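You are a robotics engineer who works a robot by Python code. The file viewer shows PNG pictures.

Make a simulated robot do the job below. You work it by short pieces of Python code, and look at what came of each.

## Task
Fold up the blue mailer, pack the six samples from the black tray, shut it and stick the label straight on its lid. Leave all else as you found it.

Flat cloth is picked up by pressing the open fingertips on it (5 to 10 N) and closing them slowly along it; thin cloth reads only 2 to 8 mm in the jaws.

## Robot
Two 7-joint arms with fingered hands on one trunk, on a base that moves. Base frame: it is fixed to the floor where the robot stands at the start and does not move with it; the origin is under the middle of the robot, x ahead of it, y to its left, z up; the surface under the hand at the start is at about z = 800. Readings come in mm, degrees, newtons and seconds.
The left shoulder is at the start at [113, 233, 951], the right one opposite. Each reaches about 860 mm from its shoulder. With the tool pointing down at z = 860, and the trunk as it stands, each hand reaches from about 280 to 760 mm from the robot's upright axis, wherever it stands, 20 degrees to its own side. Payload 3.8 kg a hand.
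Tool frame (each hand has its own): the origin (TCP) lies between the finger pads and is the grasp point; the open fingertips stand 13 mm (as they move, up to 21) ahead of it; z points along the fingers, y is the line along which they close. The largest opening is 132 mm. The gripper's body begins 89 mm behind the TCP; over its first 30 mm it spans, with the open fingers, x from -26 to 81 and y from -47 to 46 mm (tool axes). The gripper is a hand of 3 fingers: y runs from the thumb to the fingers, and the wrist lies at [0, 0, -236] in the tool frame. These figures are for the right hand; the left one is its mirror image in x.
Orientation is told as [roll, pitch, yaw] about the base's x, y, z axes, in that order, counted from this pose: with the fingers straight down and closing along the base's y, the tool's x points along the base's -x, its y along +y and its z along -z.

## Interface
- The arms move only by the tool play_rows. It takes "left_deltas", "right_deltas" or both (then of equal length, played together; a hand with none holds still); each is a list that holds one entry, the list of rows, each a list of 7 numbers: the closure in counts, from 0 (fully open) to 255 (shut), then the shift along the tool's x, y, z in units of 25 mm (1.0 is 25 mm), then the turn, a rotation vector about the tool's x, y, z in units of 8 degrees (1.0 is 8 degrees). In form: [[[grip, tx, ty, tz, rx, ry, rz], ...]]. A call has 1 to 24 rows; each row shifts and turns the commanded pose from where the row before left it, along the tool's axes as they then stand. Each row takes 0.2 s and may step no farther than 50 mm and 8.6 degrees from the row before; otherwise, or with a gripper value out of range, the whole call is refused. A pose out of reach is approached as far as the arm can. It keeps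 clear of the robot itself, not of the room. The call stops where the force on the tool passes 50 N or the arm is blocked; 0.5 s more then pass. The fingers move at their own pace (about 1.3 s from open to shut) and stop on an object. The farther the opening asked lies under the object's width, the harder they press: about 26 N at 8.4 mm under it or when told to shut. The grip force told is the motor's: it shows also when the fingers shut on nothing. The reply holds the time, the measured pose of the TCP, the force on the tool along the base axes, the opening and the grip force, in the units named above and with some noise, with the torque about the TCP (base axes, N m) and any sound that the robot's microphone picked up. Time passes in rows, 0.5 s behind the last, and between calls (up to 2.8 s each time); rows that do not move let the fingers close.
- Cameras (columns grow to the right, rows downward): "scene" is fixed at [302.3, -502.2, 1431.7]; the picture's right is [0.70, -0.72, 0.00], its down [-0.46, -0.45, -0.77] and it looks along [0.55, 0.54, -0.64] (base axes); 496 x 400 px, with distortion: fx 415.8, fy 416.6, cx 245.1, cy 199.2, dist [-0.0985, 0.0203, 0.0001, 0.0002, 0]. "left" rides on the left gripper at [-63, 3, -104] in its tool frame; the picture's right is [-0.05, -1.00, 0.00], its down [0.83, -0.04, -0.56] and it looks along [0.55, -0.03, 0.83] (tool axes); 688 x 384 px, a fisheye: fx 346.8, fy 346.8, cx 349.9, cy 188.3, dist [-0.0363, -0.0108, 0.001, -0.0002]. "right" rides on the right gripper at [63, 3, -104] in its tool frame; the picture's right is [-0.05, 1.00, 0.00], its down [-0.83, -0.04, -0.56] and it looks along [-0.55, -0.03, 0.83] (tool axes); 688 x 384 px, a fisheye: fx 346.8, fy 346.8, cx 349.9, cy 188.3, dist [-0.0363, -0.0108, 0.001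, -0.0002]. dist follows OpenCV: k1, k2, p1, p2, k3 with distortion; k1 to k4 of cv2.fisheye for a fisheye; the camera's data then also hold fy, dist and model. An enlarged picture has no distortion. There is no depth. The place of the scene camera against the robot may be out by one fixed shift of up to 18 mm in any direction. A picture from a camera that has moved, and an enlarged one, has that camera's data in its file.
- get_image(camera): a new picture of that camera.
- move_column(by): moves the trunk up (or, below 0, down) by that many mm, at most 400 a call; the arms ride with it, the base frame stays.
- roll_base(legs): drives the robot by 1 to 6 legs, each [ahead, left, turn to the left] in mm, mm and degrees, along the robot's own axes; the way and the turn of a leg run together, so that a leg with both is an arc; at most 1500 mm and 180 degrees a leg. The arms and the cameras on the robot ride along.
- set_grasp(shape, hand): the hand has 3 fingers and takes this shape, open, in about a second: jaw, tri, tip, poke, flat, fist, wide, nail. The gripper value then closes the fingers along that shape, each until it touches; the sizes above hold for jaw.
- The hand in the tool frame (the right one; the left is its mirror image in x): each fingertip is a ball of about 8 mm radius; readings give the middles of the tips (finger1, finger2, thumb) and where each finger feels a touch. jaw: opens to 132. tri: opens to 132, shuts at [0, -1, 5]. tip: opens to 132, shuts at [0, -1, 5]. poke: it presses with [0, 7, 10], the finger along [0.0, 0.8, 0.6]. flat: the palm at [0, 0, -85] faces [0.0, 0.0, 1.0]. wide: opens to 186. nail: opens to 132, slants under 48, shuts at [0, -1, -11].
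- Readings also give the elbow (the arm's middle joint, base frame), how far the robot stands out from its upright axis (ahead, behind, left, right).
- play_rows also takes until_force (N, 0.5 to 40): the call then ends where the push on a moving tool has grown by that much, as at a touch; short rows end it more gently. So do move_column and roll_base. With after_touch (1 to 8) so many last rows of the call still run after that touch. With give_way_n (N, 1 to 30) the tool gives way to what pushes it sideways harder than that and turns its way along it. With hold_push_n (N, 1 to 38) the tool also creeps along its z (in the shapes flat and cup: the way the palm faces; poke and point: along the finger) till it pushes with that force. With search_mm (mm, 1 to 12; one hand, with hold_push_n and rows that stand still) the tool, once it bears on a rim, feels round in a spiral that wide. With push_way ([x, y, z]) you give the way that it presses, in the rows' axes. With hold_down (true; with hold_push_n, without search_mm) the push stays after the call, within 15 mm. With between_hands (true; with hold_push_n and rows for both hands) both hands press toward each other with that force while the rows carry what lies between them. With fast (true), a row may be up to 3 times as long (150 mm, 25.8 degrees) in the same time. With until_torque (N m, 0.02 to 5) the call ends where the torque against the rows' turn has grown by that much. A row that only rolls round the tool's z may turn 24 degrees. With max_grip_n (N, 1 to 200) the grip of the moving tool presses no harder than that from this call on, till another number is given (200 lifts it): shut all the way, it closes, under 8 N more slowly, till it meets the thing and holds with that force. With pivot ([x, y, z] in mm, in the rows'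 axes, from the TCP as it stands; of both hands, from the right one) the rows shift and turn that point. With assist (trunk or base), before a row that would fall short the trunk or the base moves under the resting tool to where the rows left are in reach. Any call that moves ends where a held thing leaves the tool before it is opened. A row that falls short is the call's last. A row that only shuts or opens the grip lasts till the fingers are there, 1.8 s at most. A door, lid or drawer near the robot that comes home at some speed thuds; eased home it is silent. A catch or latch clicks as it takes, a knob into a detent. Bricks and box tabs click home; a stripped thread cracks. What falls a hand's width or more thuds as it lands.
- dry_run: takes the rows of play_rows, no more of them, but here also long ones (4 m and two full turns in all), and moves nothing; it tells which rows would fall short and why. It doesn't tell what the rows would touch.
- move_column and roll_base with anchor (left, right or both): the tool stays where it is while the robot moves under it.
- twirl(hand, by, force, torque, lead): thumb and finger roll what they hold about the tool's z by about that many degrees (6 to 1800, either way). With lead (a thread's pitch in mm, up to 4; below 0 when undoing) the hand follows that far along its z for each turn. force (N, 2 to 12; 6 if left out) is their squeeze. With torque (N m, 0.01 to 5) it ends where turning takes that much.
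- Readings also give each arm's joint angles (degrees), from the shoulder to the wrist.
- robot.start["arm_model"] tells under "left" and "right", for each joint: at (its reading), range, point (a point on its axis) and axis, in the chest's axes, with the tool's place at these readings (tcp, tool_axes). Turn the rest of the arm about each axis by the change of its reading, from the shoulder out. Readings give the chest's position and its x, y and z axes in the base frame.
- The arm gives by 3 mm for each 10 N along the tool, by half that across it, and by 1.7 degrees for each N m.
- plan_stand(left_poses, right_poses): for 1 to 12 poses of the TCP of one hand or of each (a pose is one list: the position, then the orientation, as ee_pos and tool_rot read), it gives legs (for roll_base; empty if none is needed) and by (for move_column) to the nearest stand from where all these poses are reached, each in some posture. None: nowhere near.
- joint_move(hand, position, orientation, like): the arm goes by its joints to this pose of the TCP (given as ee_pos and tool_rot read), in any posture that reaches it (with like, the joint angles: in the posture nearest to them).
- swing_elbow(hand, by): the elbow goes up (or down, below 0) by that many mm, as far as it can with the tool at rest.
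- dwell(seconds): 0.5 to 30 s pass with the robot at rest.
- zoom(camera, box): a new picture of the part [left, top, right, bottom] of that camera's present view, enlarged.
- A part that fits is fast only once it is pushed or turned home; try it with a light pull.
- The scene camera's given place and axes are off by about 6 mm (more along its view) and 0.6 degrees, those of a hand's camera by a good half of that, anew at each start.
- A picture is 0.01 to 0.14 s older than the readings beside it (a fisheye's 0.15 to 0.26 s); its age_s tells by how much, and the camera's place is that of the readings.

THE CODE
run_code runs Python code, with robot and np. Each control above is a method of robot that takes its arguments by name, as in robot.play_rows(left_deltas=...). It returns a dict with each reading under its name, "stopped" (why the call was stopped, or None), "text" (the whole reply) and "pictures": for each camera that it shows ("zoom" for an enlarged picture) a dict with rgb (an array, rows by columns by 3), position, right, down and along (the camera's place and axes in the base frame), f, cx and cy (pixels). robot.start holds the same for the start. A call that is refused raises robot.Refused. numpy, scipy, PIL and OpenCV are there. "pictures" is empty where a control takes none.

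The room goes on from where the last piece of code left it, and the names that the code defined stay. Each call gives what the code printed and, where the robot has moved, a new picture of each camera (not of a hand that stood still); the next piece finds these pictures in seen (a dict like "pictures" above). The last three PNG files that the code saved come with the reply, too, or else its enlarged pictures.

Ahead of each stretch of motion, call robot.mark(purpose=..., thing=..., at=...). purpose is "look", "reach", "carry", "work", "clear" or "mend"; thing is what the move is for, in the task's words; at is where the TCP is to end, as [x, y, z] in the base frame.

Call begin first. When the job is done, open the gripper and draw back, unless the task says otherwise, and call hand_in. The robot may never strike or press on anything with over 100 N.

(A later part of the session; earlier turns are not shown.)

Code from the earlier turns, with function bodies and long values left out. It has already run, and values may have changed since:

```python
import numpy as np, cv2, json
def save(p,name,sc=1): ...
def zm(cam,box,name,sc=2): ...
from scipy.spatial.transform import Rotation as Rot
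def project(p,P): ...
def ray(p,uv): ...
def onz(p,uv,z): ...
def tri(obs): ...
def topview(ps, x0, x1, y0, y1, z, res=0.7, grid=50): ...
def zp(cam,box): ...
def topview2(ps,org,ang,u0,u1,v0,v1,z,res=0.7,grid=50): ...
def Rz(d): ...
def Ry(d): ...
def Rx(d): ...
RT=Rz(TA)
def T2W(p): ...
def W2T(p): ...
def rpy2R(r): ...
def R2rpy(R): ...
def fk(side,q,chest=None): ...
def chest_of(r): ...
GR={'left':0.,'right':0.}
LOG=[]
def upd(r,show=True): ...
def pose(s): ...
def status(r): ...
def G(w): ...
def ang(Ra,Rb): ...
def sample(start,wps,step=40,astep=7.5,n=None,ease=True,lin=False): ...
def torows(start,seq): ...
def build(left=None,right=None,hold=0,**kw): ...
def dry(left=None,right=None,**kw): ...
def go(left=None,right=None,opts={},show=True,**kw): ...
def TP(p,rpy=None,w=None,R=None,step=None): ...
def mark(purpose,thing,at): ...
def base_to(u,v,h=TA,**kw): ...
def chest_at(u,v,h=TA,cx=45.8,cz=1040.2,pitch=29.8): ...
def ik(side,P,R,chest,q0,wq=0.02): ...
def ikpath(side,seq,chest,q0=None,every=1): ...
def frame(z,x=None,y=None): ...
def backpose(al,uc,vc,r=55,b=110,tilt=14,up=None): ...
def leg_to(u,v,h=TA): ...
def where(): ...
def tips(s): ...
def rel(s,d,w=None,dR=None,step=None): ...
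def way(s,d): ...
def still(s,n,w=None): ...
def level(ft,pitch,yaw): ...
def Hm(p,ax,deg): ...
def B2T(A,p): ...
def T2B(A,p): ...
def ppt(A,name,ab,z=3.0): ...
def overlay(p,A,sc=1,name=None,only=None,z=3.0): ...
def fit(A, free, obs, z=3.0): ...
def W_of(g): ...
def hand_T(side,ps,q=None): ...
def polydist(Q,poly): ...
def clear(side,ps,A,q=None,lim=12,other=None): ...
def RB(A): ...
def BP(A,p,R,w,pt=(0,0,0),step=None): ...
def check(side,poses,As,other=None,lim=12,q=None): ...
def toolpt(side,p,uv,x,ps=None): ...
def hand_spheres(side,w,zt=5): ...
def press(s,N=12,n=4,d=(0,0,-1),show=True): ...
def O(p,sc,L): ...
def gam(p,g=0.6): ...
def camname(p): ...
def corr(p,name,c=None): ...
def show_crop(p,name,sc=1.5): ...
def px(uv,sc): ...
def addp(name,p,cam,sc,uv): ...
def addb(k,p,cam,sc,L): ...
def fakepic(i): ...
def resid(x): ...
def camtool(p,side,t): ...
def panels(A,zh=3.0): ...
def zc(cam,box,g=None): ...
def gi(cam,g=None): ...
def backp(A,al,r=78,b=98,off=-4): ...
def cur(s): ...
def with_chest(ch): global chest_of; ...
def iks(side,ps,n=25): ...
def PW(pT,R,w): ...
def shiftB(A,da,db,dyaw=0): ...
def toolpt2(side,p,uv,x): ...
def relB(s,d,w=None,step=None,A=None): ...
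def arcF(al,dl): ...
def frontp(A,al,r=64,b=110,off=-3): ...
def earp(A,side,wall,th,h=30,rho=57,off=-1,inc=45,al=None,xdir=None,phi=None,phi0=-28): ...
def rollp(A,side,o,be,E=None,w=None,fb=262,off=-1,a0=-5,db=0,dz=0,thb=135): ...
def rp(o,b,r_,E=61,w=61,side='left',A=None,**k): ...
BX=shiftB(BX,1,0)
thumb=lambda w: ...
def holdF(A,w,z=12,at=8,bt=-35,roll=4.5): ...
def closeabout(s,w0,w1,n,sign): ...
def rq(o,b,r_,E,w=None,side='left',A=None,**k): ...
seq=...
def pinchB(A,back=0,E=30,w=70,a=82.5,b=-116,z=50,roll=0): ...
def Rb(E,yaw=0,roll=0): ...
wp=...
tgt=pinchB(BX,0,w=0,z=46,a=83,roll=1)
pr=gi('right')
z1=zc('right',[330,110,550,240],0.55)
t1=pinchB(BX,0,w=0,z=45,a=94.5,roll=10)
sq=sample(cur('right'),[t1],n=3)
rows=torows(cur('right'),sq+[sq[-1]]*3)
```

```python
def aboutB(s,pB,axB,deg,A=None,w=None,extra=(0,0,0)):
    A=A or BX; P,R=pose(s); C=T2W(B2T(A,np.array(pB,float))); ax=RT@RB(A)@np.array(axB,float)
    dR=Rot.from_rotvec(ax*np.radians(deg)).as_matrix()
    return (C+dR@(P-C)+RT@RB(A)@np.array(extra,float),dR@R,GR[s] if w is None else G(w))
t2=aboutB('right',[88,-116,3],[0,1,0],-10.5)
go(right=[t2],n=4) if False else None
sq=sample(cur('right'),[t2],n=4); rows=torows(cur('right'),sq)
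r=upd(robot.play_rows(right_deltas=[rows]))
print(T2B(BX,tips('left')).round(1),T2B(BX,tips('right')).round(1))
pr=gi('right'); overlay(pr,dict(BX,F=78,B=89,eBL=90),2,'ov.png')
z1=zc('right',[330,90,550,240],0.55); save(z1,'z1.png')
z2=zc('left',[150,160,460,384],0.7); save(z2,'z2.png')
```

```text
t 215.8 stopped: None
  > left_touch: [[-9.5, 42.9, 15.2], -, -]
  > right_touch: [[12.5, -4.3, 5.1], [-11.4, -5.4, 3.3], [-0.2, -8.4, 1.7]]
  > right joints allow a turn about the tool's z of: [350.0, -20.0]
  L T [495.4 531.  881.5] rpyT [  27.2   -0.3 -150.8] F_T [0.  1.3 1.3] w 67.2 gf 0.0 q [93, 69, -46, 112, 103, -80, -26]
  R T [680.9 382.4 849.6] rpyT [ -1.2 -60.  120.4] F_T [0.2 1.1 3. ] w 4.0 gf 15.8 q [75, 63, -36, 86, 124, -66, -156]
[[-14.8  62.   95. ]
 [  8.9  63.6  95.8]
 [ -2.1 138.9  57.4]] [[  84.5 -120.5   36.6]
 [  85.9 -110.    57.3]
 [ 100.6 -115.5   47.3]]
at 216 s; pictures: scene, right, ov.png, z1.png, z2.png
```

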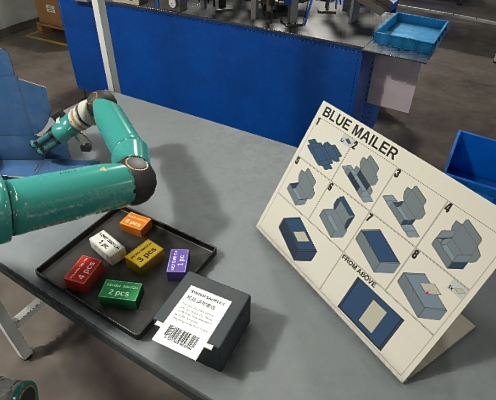

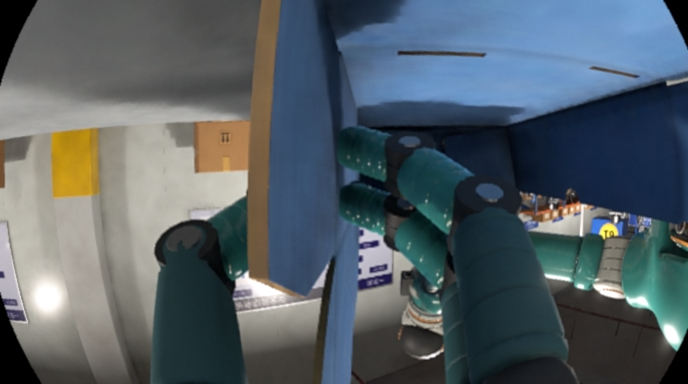

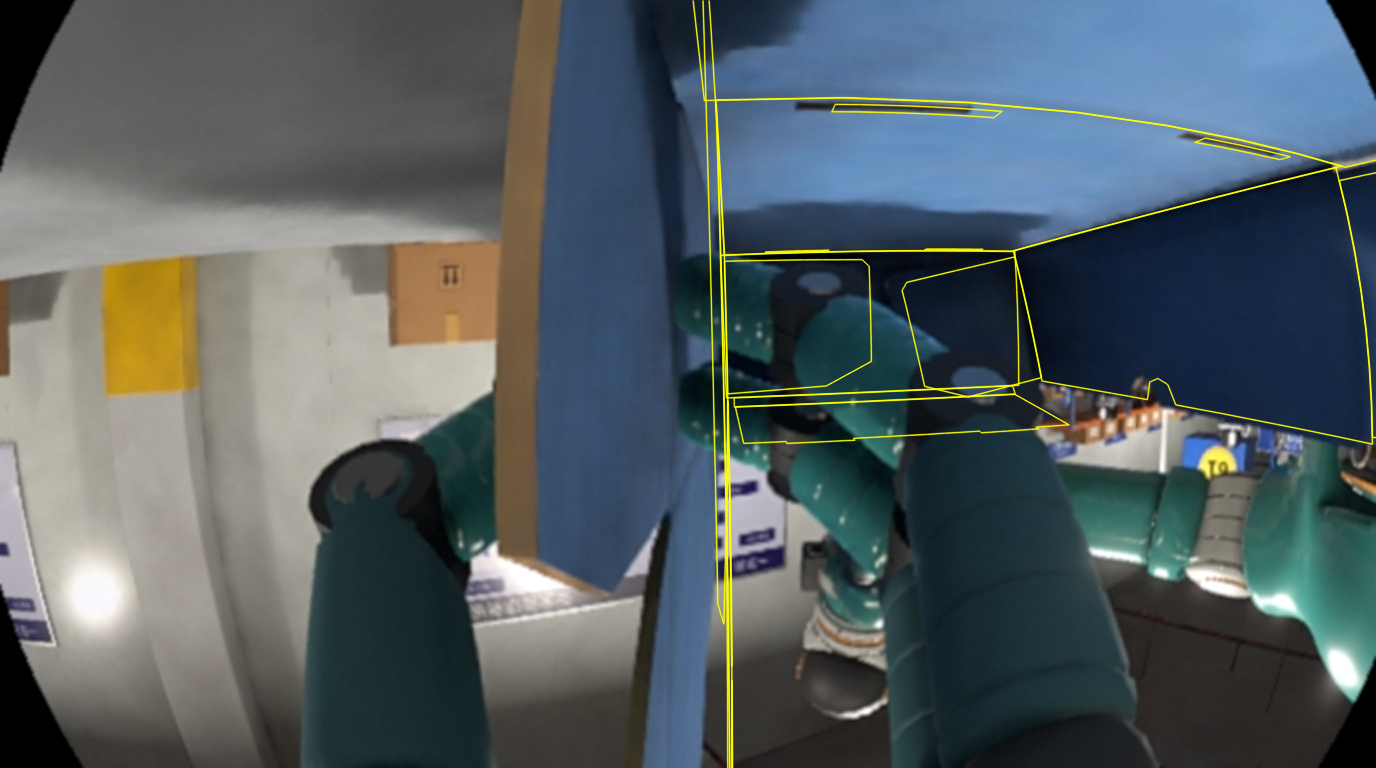

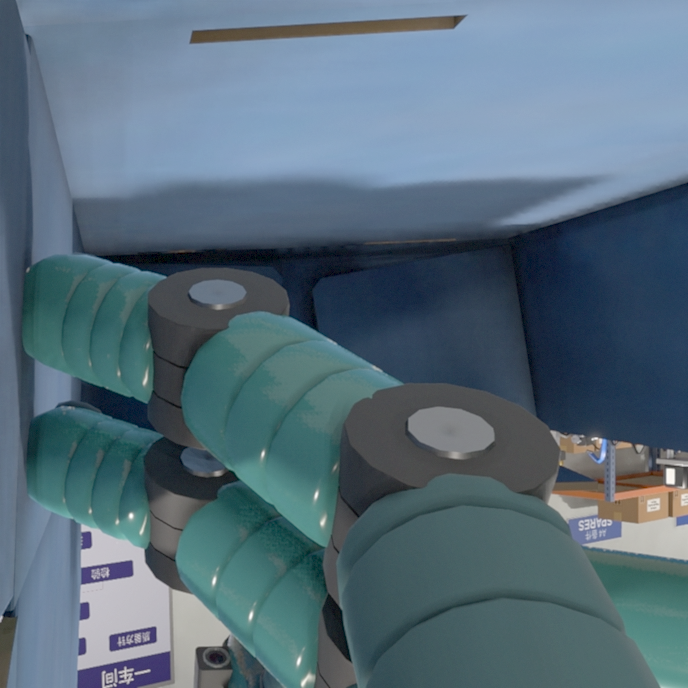

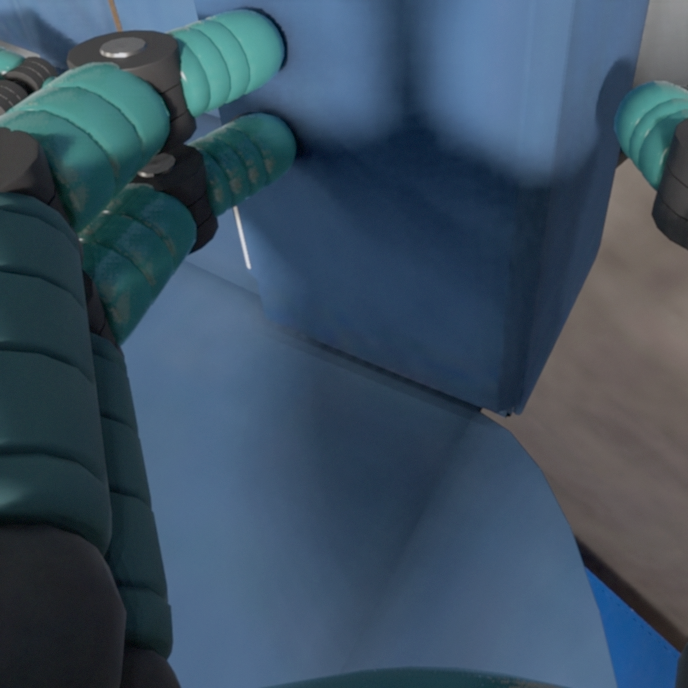

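```python
BX=shiftB(BX,4,0,1.1); BX.update(B=87,F=79,eBL=92,eFL=100); print(BX)
P_=[rq(*s) for s in seq]
mark('work','blue mailer: left inner wall',P_[-1][0])
go(left=P_[5:8],step=12,opts=dict(until_force=10),ease=False)
print(T2B(BX,tips('left')).round(1),T2B(BX,tips('right')).round(1))
z1=zc('right',[330,90,550,240],0.55); save(z1,'z1.png')
```

```text
{'u': np.float64(551.0882770897285), 'v': np.float64(445.4575298069954), 'yaw': 30.400000000000002, 'B': 87, 'F': 79, 'eFL': 100, 'eBL': 92, 'oL': 89, 'iL': 85}
t 217.4 stopped: None
  > left_touch: [[-12.4, 33.2, 10.5], [10.5, 32.4, 10.0], -]
  > right_touch: [[12.2, -4.3, 5.1], [-11.2, -6.1, 3.1], [-0.2, -8.3, 3.4]]
  > left joints allow a turn about the tool's z of: [150.0, -190.0]
  L T [498.2 531.4 854.9] rpyT [ 2.090e+01 -1.000e-01 -1.496e+02] F_T [ 0.8 -0.5  2.2] w 60.4 gf 0.1 q [95, 66, -50, 112, 97, -83, -22]
  R T [680.8 382.1 849.7] rpyT [ -1.3 -59.9 120.5] F_T [-0.2  0.1  3.1] w 3.6 gf 15.8 q [75, 63, -36, 86, 124, -66, -156]
[[-14.4  63.1  63.1]
 [  9.4  63.9  63.1]
 [ -1.8 135.7  36.3]] [[  78.9 -123.    36.1]
 [  79.6 -111.7   57.3]
 [  94.1 -117.5   47.4]]
at 217 s; pictures: scene, left, z1.png
```

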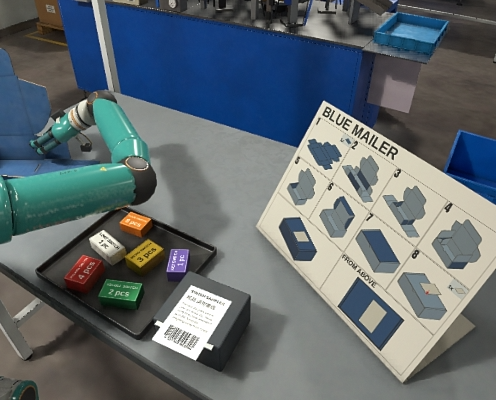

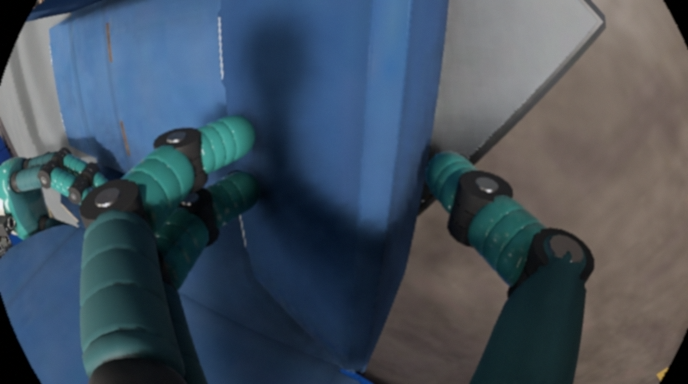

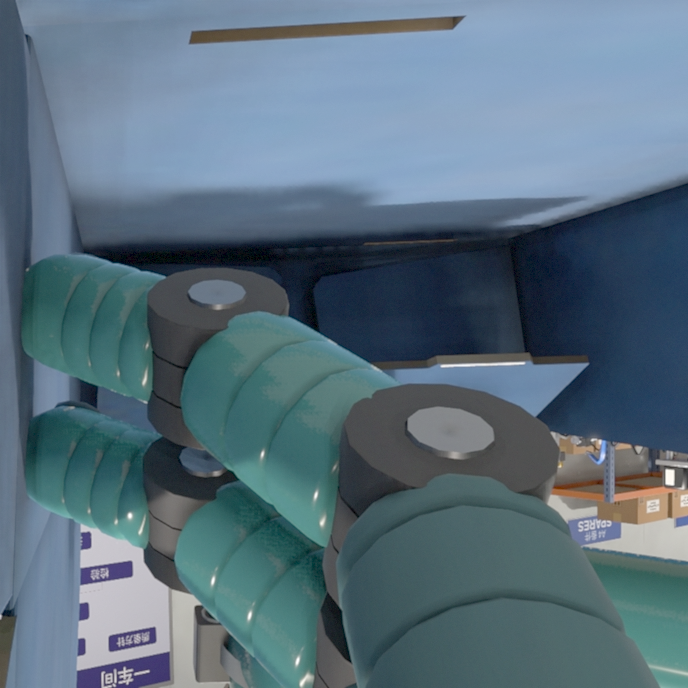

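```python
Pf=P_[8:]
go(left=Pf,step=6,astep=3,opts=dict(until_force=14),ease=False)
print(T2B(BX,tips('left')).round(1),T2B(BX,tips('right')).round(1))
z1=zc('right',[330,90,550,240],0.55); save(z1,'z1.png')
```

```text
t 219.3 stopped: None
  > left_touch: [[-11.4, 26.1, 7.1], [12.2, 25.6, 7.1], -]
  > right_touch: [[11.7, -3.7, 5.4], [-10.5, -5.6, 3.2], [-0.9, -8.0, 2.9]]
  > left joints allow a turn about the tool's z of: [150.0, -180.0]
  L T [490.2 544.8 830.2] rpyT [   2.8    0.6 -150. ] F_T [ 5.4 -6.6 10.5] w 43.8 gf 5.2 q [102, 59, -59, 110, 89, -96, -16]
  R T [679.4 382.1 849.7] rpyT [ -1.3 -60.1 120.3] F_T [-1.1  2.   3.8] w 2.8 gf 16.4 q [75, 63, -36, 86, 124, -66, -156]
[[-14.8  85.9  27.1]
 [  9.7  85.6  26.7]
 [ -2.5 142.8  25.3]] [[  76.7 -121.2   35.9]
 [  78.3 -111.1   57.4]
 [  92.8 -116.9   47.4]]
at 219 s; pictures: scene, left, z1.png
```

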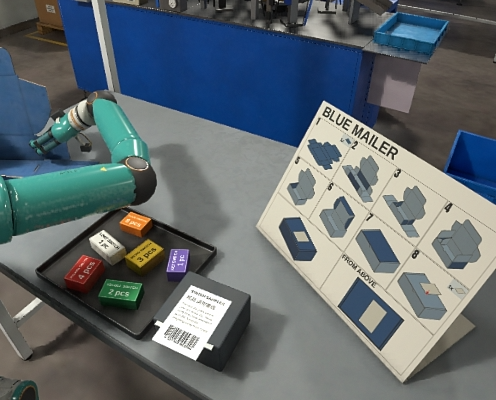

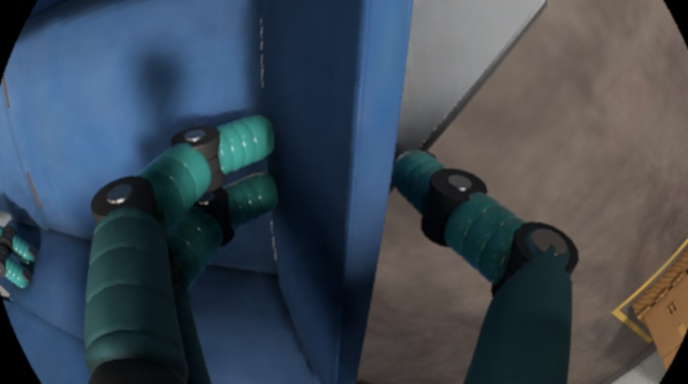

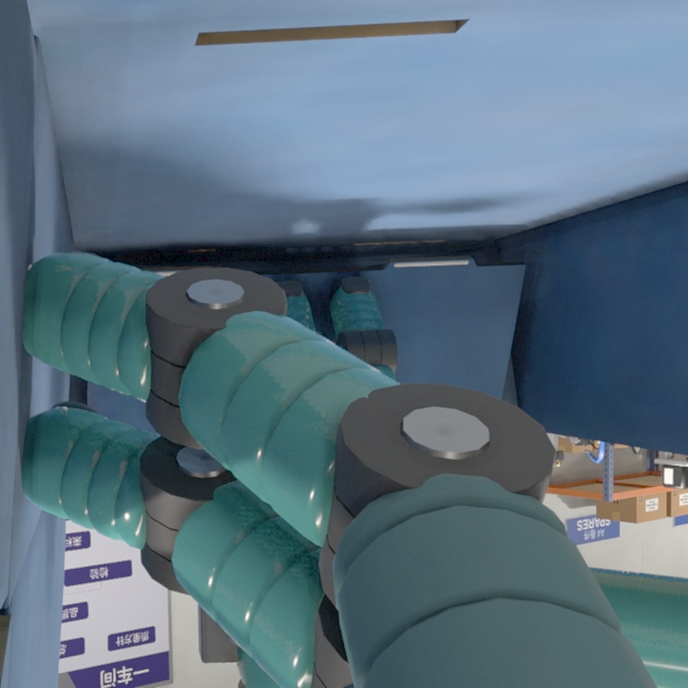

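```python
print(T2B(BX,W2T(pose('left')[0])))
up=way('left',(0,0,1)); 
rows=[[G(6)]+(np.array(up)*2.0/25).tolist()+[0,0,0]]*3+[[G(4),0,0,0,0,0,0]]*4
r=upd(robot.play_rows(left_deltas=[rows],max_grip_n=28)); GR['left']=G(4)
print(T2B(BX,tips('left')).round(1),T2B(BX,tips('right')).round(1))
z1=zc('right',[330,90,550,240],0.55); save(z1,'z1.png')
```

```text
[ -2.21565119 116.49115387  29.5       ]
t 227.6 stopped: None
  > left_mean force: [4.22, -2.54, 3.72]
  > left_touch: [[-11.3, 26.1, 6.8], [12.4, 25.8, 6.7], -]
  > right_mean force: [-2.65, 1.85, 2.48]
  > right_touch: [[11.7, -3.7, 4.9], [-10.3, -6.0, 3.0], [-1.3, -6.8, 3.6]]
  > left joints allow a turn about the tool's z of: [150.0, -180.0]
  L T [487.8 545.4 831.1] rpyT [   2.3    0.5 -149.8] F_T [ 3.7 -3.5  4.1] w 43.4 gf 5.0 q [102, 59, -59, 110, 90, -96, -16]
  R T [679.2 382.4 849.3] rpyT [ -1.2 -60.1 120.3] F_T [-1.9  3.1  2.3] w 3.2 gf 15.6 q [75, 63, -36, 86, 124, -66, -156]
[[-16.1  87.   26.3]
 [  7.7  87.8  27.2]
 [ -4.4 144.6  26.4]] [[  76.7 -121.3   36.2]
 [  79.5 -111.3   58.8]
 [  94.3 -117.    46.8]]
at 228 s; pictures: scene, z1.png
```

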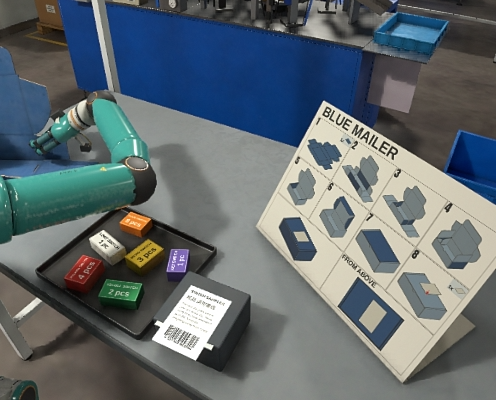

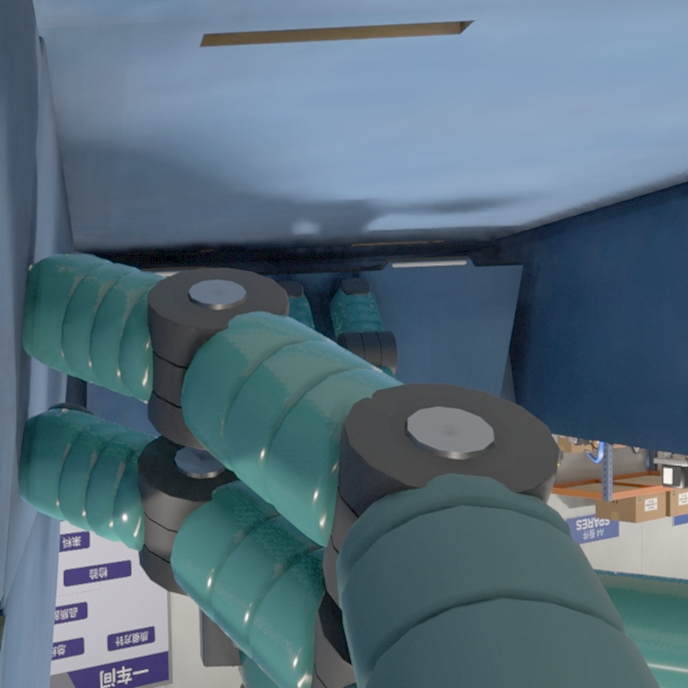

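```python
d=np.array(way('left',RB(BX)@np.array([0,-1,0.])))
rows=[[G(4)]+(d*3.0/25).tolist()+[0,0,0]]*3+[[G(4)]+(d*0.05/25).tolist()+[0,0,0]]*2
r=upd(robot.play_rows(left_deltas=[rows]))
print(T2B(BX,tips('left')).round(1),T2B(BX,tips('right')).round(1))
z1=zc('right',[330,90,550,240],0.55); save(z1,'z1.png')
```

```text
t 231.8 stopped: None
  > left_mean force: [0.6, -0.13, 0.96]
  > left_touch: [[-11.5, 16.1, 7.5], [11.5, 15.6, 7.5], [0.1, -13.8, 3.9]]
  > right_mean force: [-1.49, 1.1, 2.68]
  > right_touch: [[12.2, -4.1, 4.5], [-10.7, -5.7, 2.9], [-0.6, -7.8, 2.7]]
  > left joints allow a turn about the tool's z of: [150.0, -180.0]
  L T [489.8 539.1 830.3] rpyT [   1.9    0.3 -149.8] F_T [-1.  -0.2 -0.7] w 28.4 gf 15.2 q [103, 58, -59, 110, 89, -97, -15]
  R T [680.5 382.6 850.4] rpyT [ -1.1 -59.9 120.2] F_T [-0.9  0.1  3. ] w 3.4 gf 16.4 q [75, 63, -36, 86, 124, -66, -156]
[[-16.9  90.7  24.6]
 [  6.4  90.7  25.4]
 [ -4.9 132.2  25.7]] [[  79.  -122.2   37.2]
 [  80.7 -111.7   59.9]
 [  95.5 -117.5   47.9]]
at 232 s; pictures: scene, left, z1.png
```

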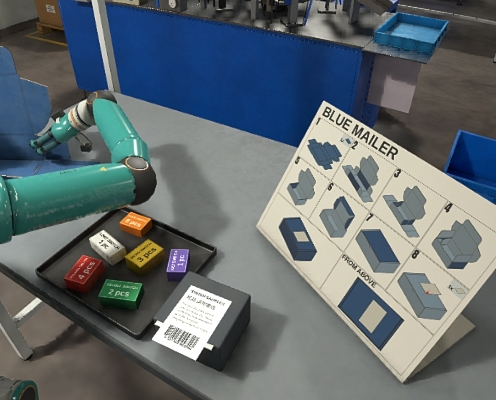

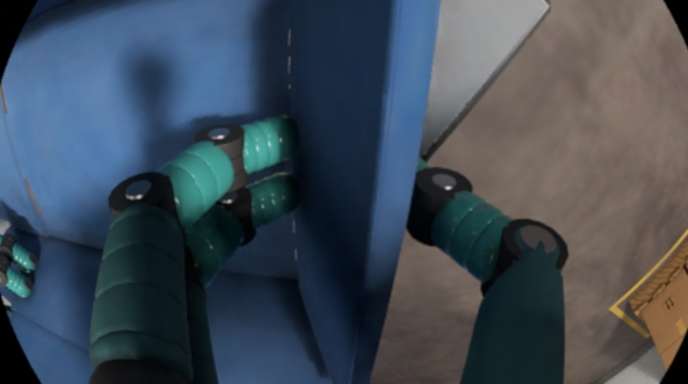

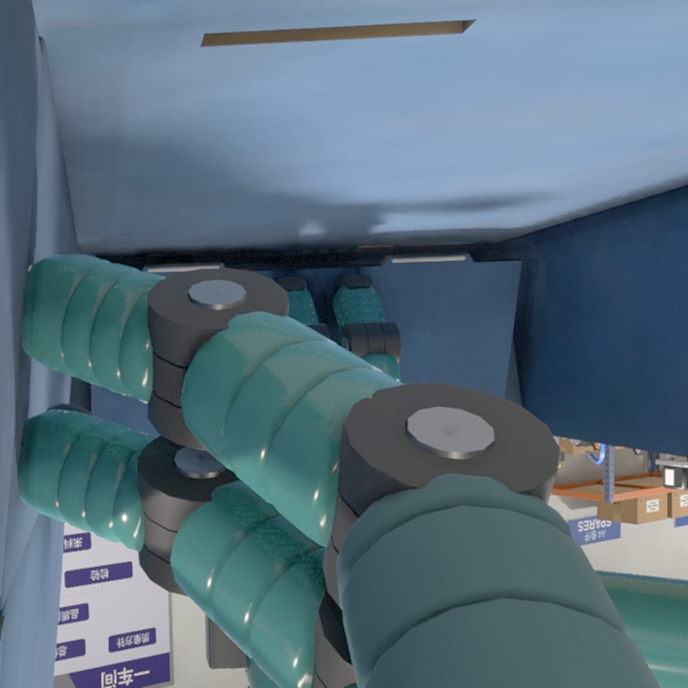

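```python
z1=zc('right',[440,115,520,160],0.45); save(z1,'z1.png')
z2=zc('left',[230,200,420,384],0.55); save(z2,'z2.png')
z3=zc('left',[240,0,460,130],0.55); save(z3,'z3.png')
print([l for l in LOG[-1]['text'].split('\n') if not l.startswith('right')])
```

```text
['clock: 231.8', 'left_ee_pos: [350.4, 638.5, 830.3]', 'left_tool_rot: [1.9, 0.3, -136.3]', 'left_contact_force: [-0.9, -0.4, -0.7]', 'left_mean force: [0.6, -0.13, 0.96]', 'left_torque: [0.0, 0.03, 0.03]', 'left_gripper_width: 28.4', 'left_finger_force: 15.2', 'left_shape: jaw', 'left_fingertips: [[-11.3, 20.9, 5.6], [12.0, 20.9, 5.0], [0.5, -20.6, 3.2]]', 'left_touch: [[-11.5, 16.1, 7.5], [11.5, 15.6, 7.5], [0.1, -13.8, 3.9]]', 'left_joint angles: [102.7, 57.6, -59.2, 109.5, 89.2, -96.6, -14.7]', 'left_elbow: [78.1, 774.1, 1022.8]', "left joints allow a turn about the tool's z of: [150.0, -180.0]", 'trunk travel left (down, up): [-339.0, 143.0]', 'robot x, y, heading: [72.1, 227.3, 42.7]', 'stands out: [634.0, 280.0, 461.0, 535.0]', 'chest position: [105.6, 260.2, 1039.0]', 'chest axes: [[0.6371, 0.5884, -0.4979], [-0.6786, 0.7345, -0.0001], [0.3656, 0.3379, 0.8672]]']
at 232 s; pictures: z1.png, z2.png, z3.png
```

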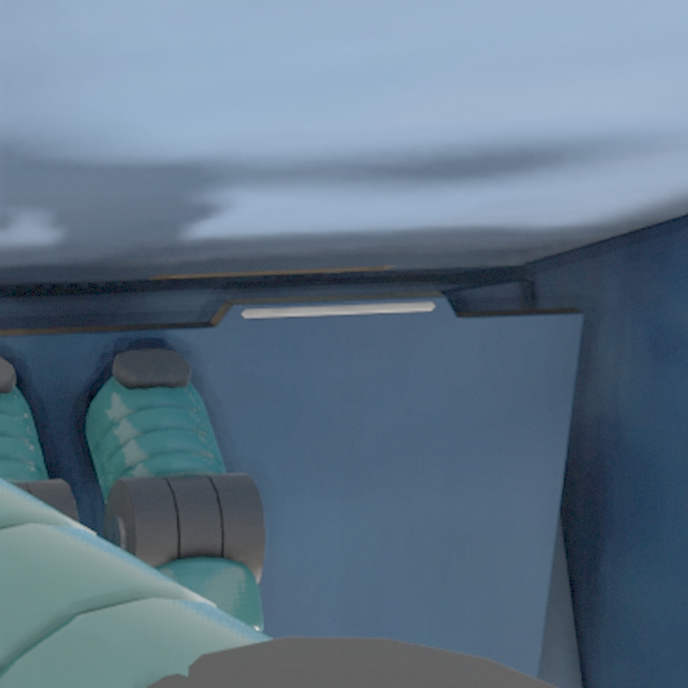

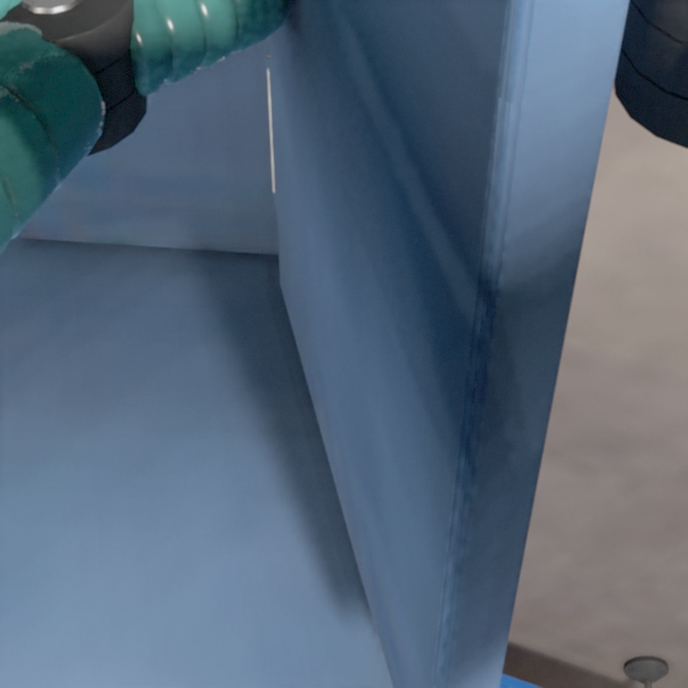

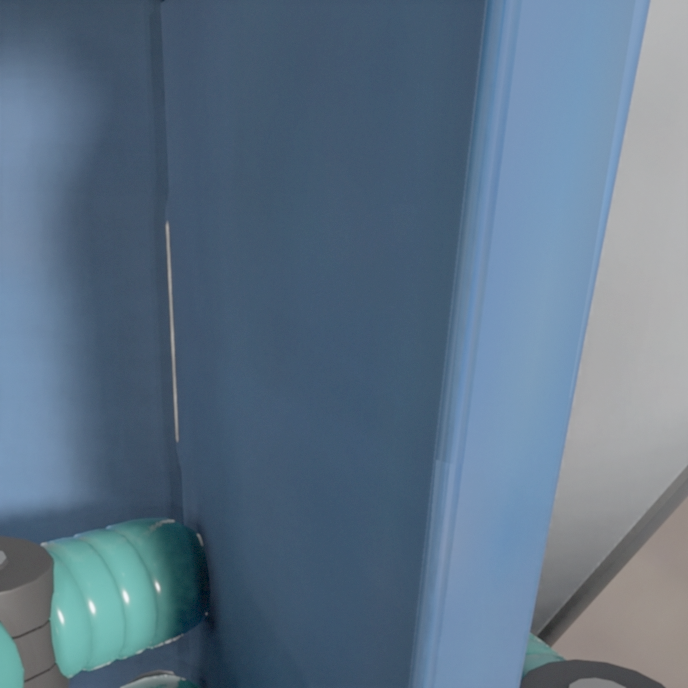

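```python
pr=gi('right'); overlay(pr,dict(BX,F=81,B=88,eBL=90,eFL=92,oL=90,iL=166),2,'ov.png')
z1=zc('right',[470,100,688,260],0.5); save(z1,'z1.png')
z2=zc('right',[490,150,560,220],0.45); save(z2,'z2.png')
```

```text
at 232 s; pictures: ov.png, z1.png, z2.png
```

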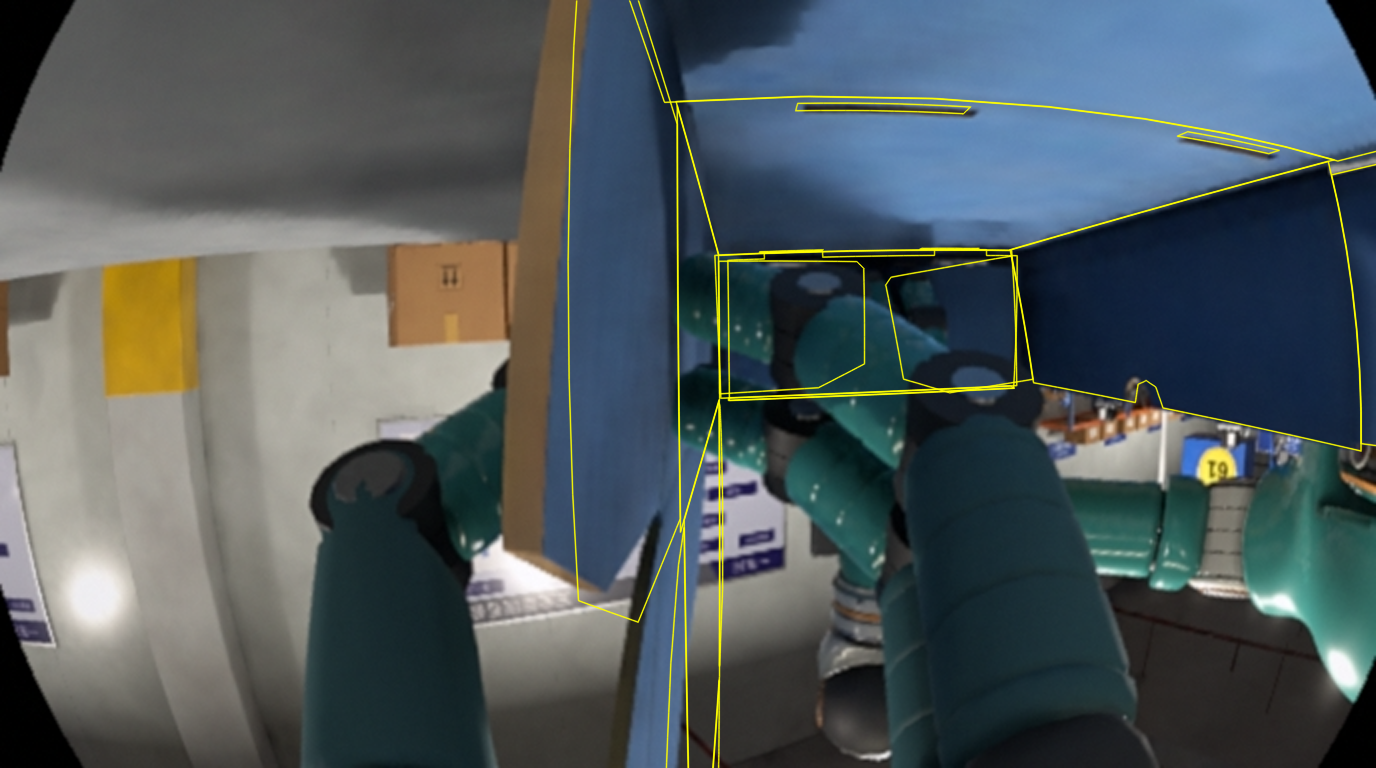

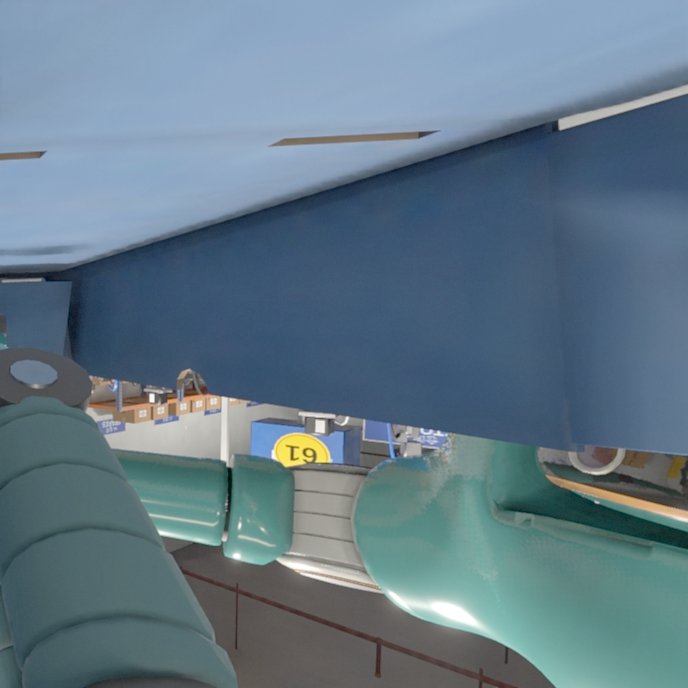

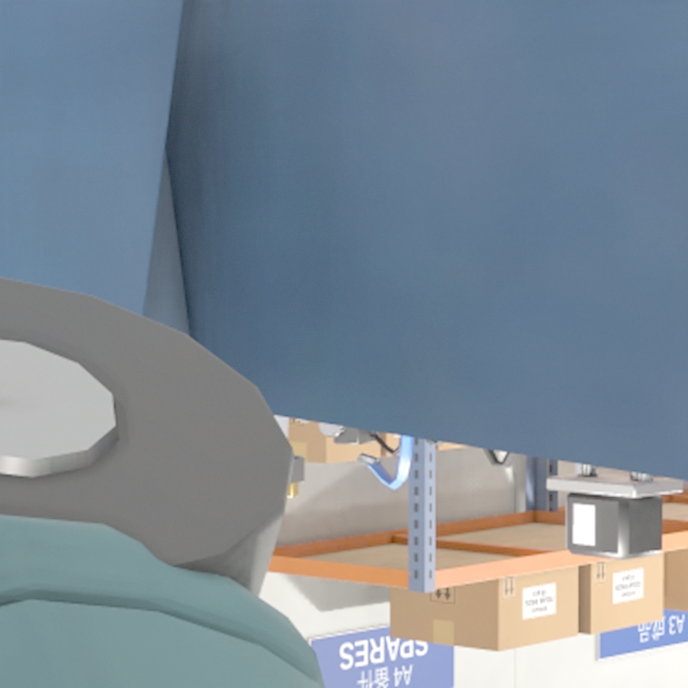

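```python
d=np.array(way('left',RB(BX)@np.array([0,1.,0]))); dn=np.array(way('left',(0,0,-1)))
rows=[[255]+((d*1.2+dn*0.7)/25).tolist()+[0,0,0]]*4+[[255]+(d*0.05/25).tolist()+[0,0,0]]*2
r=upd(robot.play_rows(left_deltas=[rows],max_grip_n=200)); GR['left']=255
print(T2B(BX,tips('left')).round(1),T2B(BX,tips('right')).round(1))
z1=zc('right',[440,115,520,160],0.45); save(z1,'z1.png')
z2=zc('right',[470,100,688,260],0.5); save(z2,'z2.png')
```

```text
t 233.3 stopped: None
  > left_mean force: [2.21, -1.04, 0.68]
  > left_touch: [[-12.6, 14.8, 6.2], [12.3, 14.3, 6.0], [-0.1, -10.7, 1.6]]
  > right_mean force: [-0.07, 0.12, 3.05]
  > right_touch: [[11.8, -3.5, 4.5], [-11.4, -5.6, 3.3], [-1.2, -8.0, 3.0]]
  > left joints allow a turn about the tool's z of: [150.0, -180.0]
  L T [487.2 541.8 828.9] rpyT [   2.     0.5 -149.9] F_T [ 3.1 -1.4  1.1] w 24.6 gf 25.9 q [102, 58, -59, 110, 89, -96, -15]
  R T [680.9 382.3 850.4] rpyT [ -1.2 -59.9 120.2] F_T [0.2 0.7 3.8] w 2.8 gf 16.1 q [75, 63, -36, 86, 124, -66, -156]
[[-17.7  95.7  24.2]
 [  5.9  95.5  23.3]
 [ -6.2 132.9  25.4]] [[  78.1 -121.5   37. ]
 [  80.5 -111.7   58.6]
 [  95.7 -117.9   47.9]]
at 233 s; pictures: scene, left, z1.png, z2.png
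```

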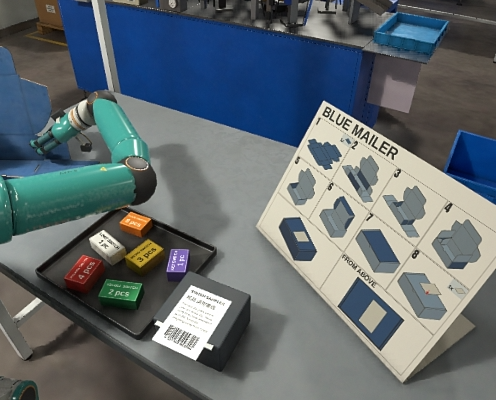

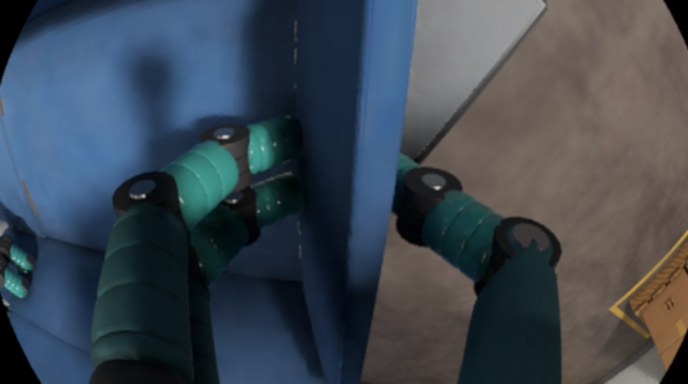

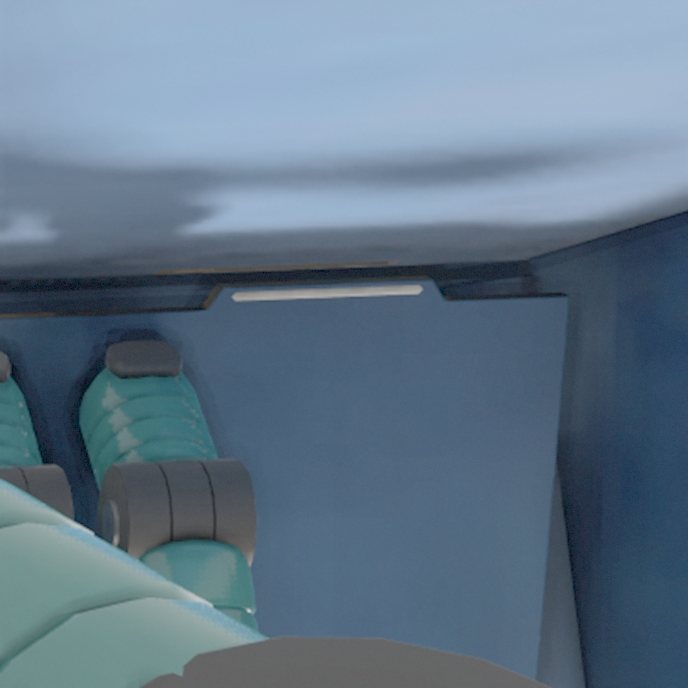

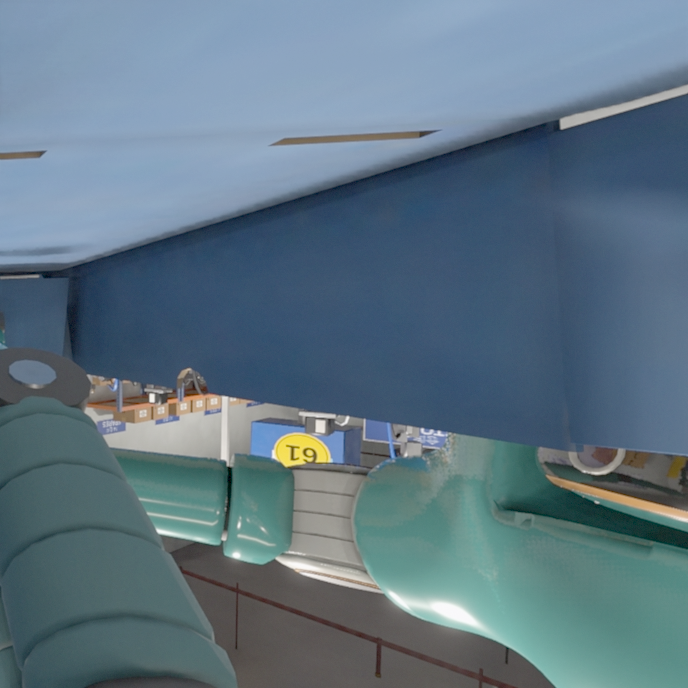

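```python
BX=shiftB(BX,0,-1.5,0); BX.update(F=81.5,B=83,eFL=93,eBL=90,oL=90,iL=168)
def earball(A,side,wall,th,h=38,rho=57,off=-1,al=None):
    s=1 if side=='left' else -1; al=np.radians(A[wall] if al is None else al); k=-1 if wall=='F' else 1
    d=np.array([k*np.cos(al),0,np.sin(al)]); n=np.array([-k*np.sin(al),0,np.cos(al)]); bb=np.array([0,s,0.]); t=np.radians(th)
    e=bb*np.cos(t)+n*np.sin(t); m=-bb*np.sin(t)+n*np.cos(t)
    return np.array([k*81,s*122,3])+h*d+rho*e-(11+off)*m, m
def earB(th,w=44,E=36,yaw=0,off=-1,**k):
    p,m=earball(BX,'right','B',th,off=off,**k); return BP(BX,p,Rb(E,yaw),w,pt=(0,-w/2-8.5,4))
def earF(th,w=44,E=50,yaw=0,off=-1,**k):
    p,m=earball(BX,'right','F',th,off=off,**k); R=Rb(E,yaw); T=np.array([[12,w/2+8,5],[-12,w/2+8,5]]); dm=(T@R.T)@m
    wgt=np.exp(dm/3); pt=(T*wgt[:,None]).sum(0)/wgt.sum(); ex=dm.max()-(R@pt)@m
    return BP(BX,p-ex*m,R,w,pt=pt)
ths=[0,20,40,60,80,100,120,135,144]
PB=[earB(t,h=42,yaw=np.interp(t,[0,90,144],[0,0,-12])) for t in ths]
q=check('right',PB,[dict(BX,eBR=t) for t in ths],lim=12)
for E,yaw in ((50,0),(60,0),(50,20),(40,25),(70,0)):
    print('E',E,yaw); PF=[earF(t,h=45,E=E,yaw=yaw) for t in ths]
    check('right',PF[::2],[dict(BX,eBR=80,eFR=t) for t in ths[::2]],lim=12,q=q)
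```

```text
0 [  66. -182.   46.]  [73, 70, -35, 85, 125, -73, -159] ['eBR/thtip -3', 'eBR/th -4']
1 [  46. -182.   48.]  [70, 73, -33, 91, 126, -71, -158] ['eBR/thtip -2', 'eBR/th 2']
2 [  27. -175.   51.]  [68, 75, -32, 96, 127, -68, -156] ['eBR/thtip -2', 'eBR/th 8']
3 [  12. -162.   52.]  [67, 76, -32, 101, 126, -65, -153] ['eBR/thtip -2']
4 [   2. -145.   54.]  [67, 76, -33, 105, 125, -63, -150] ['eBR/thtip -2']
5 [  -2. -124.   54.]  [68, 76, -34, 109, 121, -58, -144] ['eBR/thtip -2']
6 [   1. -102.   54.]  [70, 75, -37, 112, 116, -52, -135] ['eBR/thtip -2']
7 [  8. -87.  53.]  [72, 74, -39, 114, 110, -49, -128] ['eBR/thtip -1']
8 [ 14. -79.  52.]  [73, 73, -40, 114, 107, -47, -124] ['eBR/thtip -1']
E 50 0
0 [ -68. -186.   47.]  [65, 92, -34, 121, 122, -60, -143] ['eFR/f-tip -3', 'eFR/f- -3']
1 [ -29. -184.   48.]  [70, 86, -37, 112, 119, -65, -143] ['eFR/f-tip -1', 'eFR/f- 6']
2 [  -4. -154.   52.]  [77, 79, -40, 109, 115, -68, -138] ['eFR/f-tip -1', 'eFR/f- 12', 'eBR/thtip 7']
3 [  -4. -115.   52.]  [81, 74, -42, 110, 110, -67, -131] ['eFR/f-tip -1', 'eFR/f- 12', 'eBR/thtip 3', 'eBR/th -11']
4 [-16. -94.  51.]  [82, 72, -44, 113, 108, -65, -127] ['eFR/f-tip -1', 'eFR/f- 9', 'eBR/th 2']
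E 60 0
0 [ -68. -184.   49.]  [75, 89, -39, 123, 112, -68, -130] ['eFR/f-tip -3', 'eFR/f- -4']
1 [ -29. -185.   50.]  [79, 84, -41, 115, 111, -73, -133] ['eFR/f-tip -1', 'eFR/f- 3']
2 [  -4. -155.   54.]  [85, 76, -44, 110, 107, -75, -129] ['eFR/f-tip -1', 'eFR/f- 9', 'eBR/thtip 8']
3 [  -4. -115.   54.]  [88, 71, -46, 111, 104, -75, -123] ['eFR/f-tip -1', 'eFR/f- 9', 'eBR/thtip 4', 'eBR/th -6']
4 [-16. -94.  52.]  [89, 69, -47, 114, 102, -74, -118] ['eFR/f-tip -1', 'eFR/f- 7', 'eBR/th 11']
E 50 20
0 [ -71. -167.   54.]  [74, 80, -36, 112, 122, -78, -155] ['eFR/f+tip -6', 'eFR/f+ -9']
1 [ -27. -173.   49.]  [78, 75, -39, 101, 120, -83, -158] ['eFR/f-tip -1', 'eFR/f- 1']
2 [  -1. -143.   52.]  [83, 68, -41, 96, 118, -84, -156] ['eFR/f-tip -1', 'eFR/f- 10', 'eBR/thtip -9', 'eBR/th -0']
3 [  -1. -104.   52.]  [86, 64, -43, 97, 115, -82, -151] ['eFR/f-tip -1', 'eBR/th 4']
4 [-14. -83.  50.]  [86, 63, -44, 100, 114, -80, -148] ['eFR/f-tip -1']
E 40 25
0 [ -71. -166.   54.]  [69, 75, -32, 104, 129, -83, -164] ['eFR/f+tip -8', 'eFR/f+ -9']
1 [ -28. -169.   48.]  [75, 70, -35, 93, 126, -88, -167] ['eFR/f-tip -1', 'eFR/f- 1', 'eBR/thtip 11']
2 [  -2. -140.   50.]  [80, 64, -38, 88, 124, -89, -166] ['eFR/f-tip -1', 'eFR/f- 12', 'eBR/thtip -10', 'eBR/th -5']
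3 [  -2. -100.   50.]  [82, 60, -40, 89, 122, -86, -162] ['eFR/f-tip -1', 'eBR/th -1']
4 [-14. -79.  48.]  [82, 59, -40, 93, 121, -83, -158] ['eFR/f-tip -1', 'eBR/palm 10']
E 70 0
0 [ -68. -183.   50.]  [84, 85, -44, 125, 105, -78, -120] ['eFR/f-tip -3', 'eFR/f- -5']
1 [ -29. -185.   52.]  [87, 80, -45, 116, 104, -81, -124] ['eFR/f-tip -1', 'eFR/f- 1']
2 [  -4. -155.   56.]  [92, 73, -47, 110, 101, -84, -122] ['eFR/f-tip -1', 'eFR/f- 5', 'eBR/thtip 9']
3 [  -4. -115.   56.]  [95, 67, -49, 110, 99, -84, -116] ['eFR/f-tip -1', 'eFR/f- 6', 'eBR/thtip 6', 'eBR/th 0']
4 [-16. -94.  54.]  [96, 65, -50, 113, 97, -84, -112] ['eFR/f-tip -1', 'eFR/f- 5']
at 233 s; pictures: none, as the robot has not moved
```

```python
def dist_panel(side,ps,A,name):
    C,r,n=hand_T(side,ps); Cb=T2B(A,C); M,poly=panels(A)[name]
    L=(Cb-M[:3,3])@M[:3,:3]; d=np.hypot(polydist(L[:,:2],poly),L[:,2]-1.5)-1.5-r
    i=d.argmin(); return d[i],n[i],L[i]
def slide(side,ps,A,name,mB,off=-1):
    "move pose along -mB until its least distance to the panel is off"
    mW=RT@RB(A)@np.array(mB,float); lo,hi=-8,45
    f=lambda s:dist_panel(side,(ps[0]-s*mW,ps[1],ps[2]),A,name)[0]-off
    s=hi
    while s>lo and f(s)>0: s-=0.5
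    return (ps[0]-s*mW,ps[1],ps[2])
def earFc(th,E=58,yaw=0,h=45,off=-1,roll=0,rho=57):
    p,m=earball(BX,'right','F',th,off=off,h=h,rho=rho); ps=BP(BX,p,Rb(E,yaw,roll),0,pt=(0,0,4))
    return slide('right',ps,dict(BX,eFR=th),'eFR',m,off)
PF=[earFc(t,E=np.interp(t,[0,90],[66,56]),roll=np.interp(t,[0,80,144],[-14,0,4])) for t in ths]
check('right',PF,[dict(BX,eBR=80,eFR=t) for t in ths],lim=12,q=q)
for t,p in zip(ths,PF): print(t,dist_panel('right',p,dict(BX,eFR=t),'eFR'))
```

```text
0 [-114. -181.   47.]  [69, 100, -35, 144, 96, -56, -117] ['eFR/thtip 5', 'eFR/th -1']
1 [ -88. -184.   51.]  [71, 96, -35, 136, 102, -60, -124] ['eFR/thtip 2', 'eFR/th -1']
2 [ -64. -178.   55.]  [74, 90, -36, 128, 105, -65, -127] ['eFR/f-tip -0', 'eFR/th -1']
3 [ -48. -168.   57.]  [77, 85, -38, 122, 108, -69, -128] ['eFR/f-tip -1', 'eFR/th 7']
4 [ -35. -153.   59.]  [79, 80, -39, 117, 110, -71, -128] ['eFR/f-tip -1', 'eFR/f- 9']
5 [ -29. -133.   60.]  [81, 77, -40, 115, 109, -72, -126] ['eFR/f-tip -1', 'eFR/f- 6']
6 [ -30. -112.   59.]  [84, 73, -42, 115, 108, -73, -122] ['eFR/f-tip -1', 'eFR/f- 2', 'eBR/th 11']
7 [-36. -96.  59.]  [85, 71, -43, 115, 107, -73, -119] ['eFR/f-tip -1', 'eFR/f- -1']
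8 [-40. -88.  58.]  [86, 70, -44, 116, 106, -73, -117] ['F/f+ 12', 'eFR/f-tip -1', 'eFR/f- -1']
0 (np.float64(-1.061967978257659), 'th', array([-150.45871543, -189.16841608,   -6.77185473]))
20 (np.float64(-1.2344089998480534), 'th', array([-149.0417055 , -195.26508349,   -5.10940411]))
40 (np.float64(-1.1333389075950357), 'th', array([-142.33083372, -195.2899334 ,   -7.16543676]))
60 (np.float64(-1.0561812584804144), 'f-tip', array([-133.17198606, -172.46419548,   -6.94381874]))
80 (np.float64(-1.1483021666722646), 'f-tip', array([-133.64459028, -175.98026377,   -6.85169783]))
100 (np.float64(-1.4527525841357374), 'f-tip', array([-133.85382821, -179.46135776,   -6.54724742]))
120 (np.float64(-1.1390817716093586), 'f-tip', array([-133.87785576, -182.81518738,   -6.86091823]))
135 (np.float64(-1.2660301397341875), 'f-tip', array([-133.89341642, -185.01238582,   -6.73396986]))
144 (np.float64(-1.0622227737292018), 'f-', array([-157.11856867, -169.49312609,   -7.14513547]))
at 233 s; pictures: none, as the robot has not moved
```

```python
mark('work','blue mailer: hold it down',pose('left')[0])
r=upd(robot.play_rows(left_deltas=still('left',3),hold_push_n=8,push_way=way('left',(0,0,-1)),hold_down=True,max_grip_n=16))
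PB=[BP(BX,[84,-135,52],Rb(31),36),earB(-14,h=42)]+[earB(t,h=42,yaw=np.interp(t,[0,90,144],[0,0,-12])) for t in (10,30,50,70,90,110,128,144)]
mark('work','blue mailer: back right ear',PB[-1][0])
go(right=PB,step=22,opts=dict(max_grip_n=200))
print(T2B(BX,tips('left')).round(1),T2B(BX,tips('right')).round(1))
pr=gi('right'); overlay(pr,dict(BX,eBR=144),2,'ov.png')
```

```text
t 234.2 stopped: None
  > left_mean force: [1.72, -1.77, 6.22]
  > left_touch: [[-11.8, 14.0, 6.8], [12.2, 13.9, 6.6], [-0.6, -11.0, 3.7]]
  > right_mean force: [0.01, 0.71, 2.64]
  > right_touch: [[11.8, -4.1, 4.5], [-10.5, -6.9, 2.6], [0.0, -9.2, 2.9]]
  > left joints allow a turn about the tool's z of: [150.0, -190.0]
  L T [487.3 541.9 828.5] rpyT [   2.1    0.5 -149.8] F_T [ 1.2 -2.3  7.4] w 24.4 gf 16.2 q [102, 58, -59, 110, 89, -96, -15]
  R T [680.6 382.3 850.4] rpyT [ -1.2 -59.9 120.3] F_T [0.2 0.4 2.2] w 2.8 gf 15.3 q [75, 63, -36, 86, 124, -66, -156]
t 237.1 stopped: None
  > left_touch: [[-10.3, 12.4, 5.9], [11.7, 13.8, 6.2], [0.0, -12.0, 2.9]]
  > right_touch: [-, -, [-5.2, -35.3, 13.6]]
  > right joints allow a turn about the tool's z of: [340.0, -50.0]
  L T [487.9 542.5 826.1] rpyT [   1.9    0.6 -150. ] F_T [-0.8  0.9  7.4] w 25.1 gf 15.7 q [102, 58, -59, 110, 89, -96, -15]
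  R T [603.2 383.8 851.5] rpyT [ 1.000e-01 -5.410e+01  1.083e+02] F_T [-0.1 -1.1  0. ] w 43.6 gf 0.1 q [73, 74, -41, 114, 108, -46, -124]
[[-17.6  98.5  22.4]
 [  7.5  97.7  21.6]
 [ -5.2 135.   22.2]] [[-16.4 -74.5  38.6]
 [-12.9 -60.9  57.1]
 [ 44.5 -81.2  48.7]]
at 237 s; pictures: scene, right, ov.png
```

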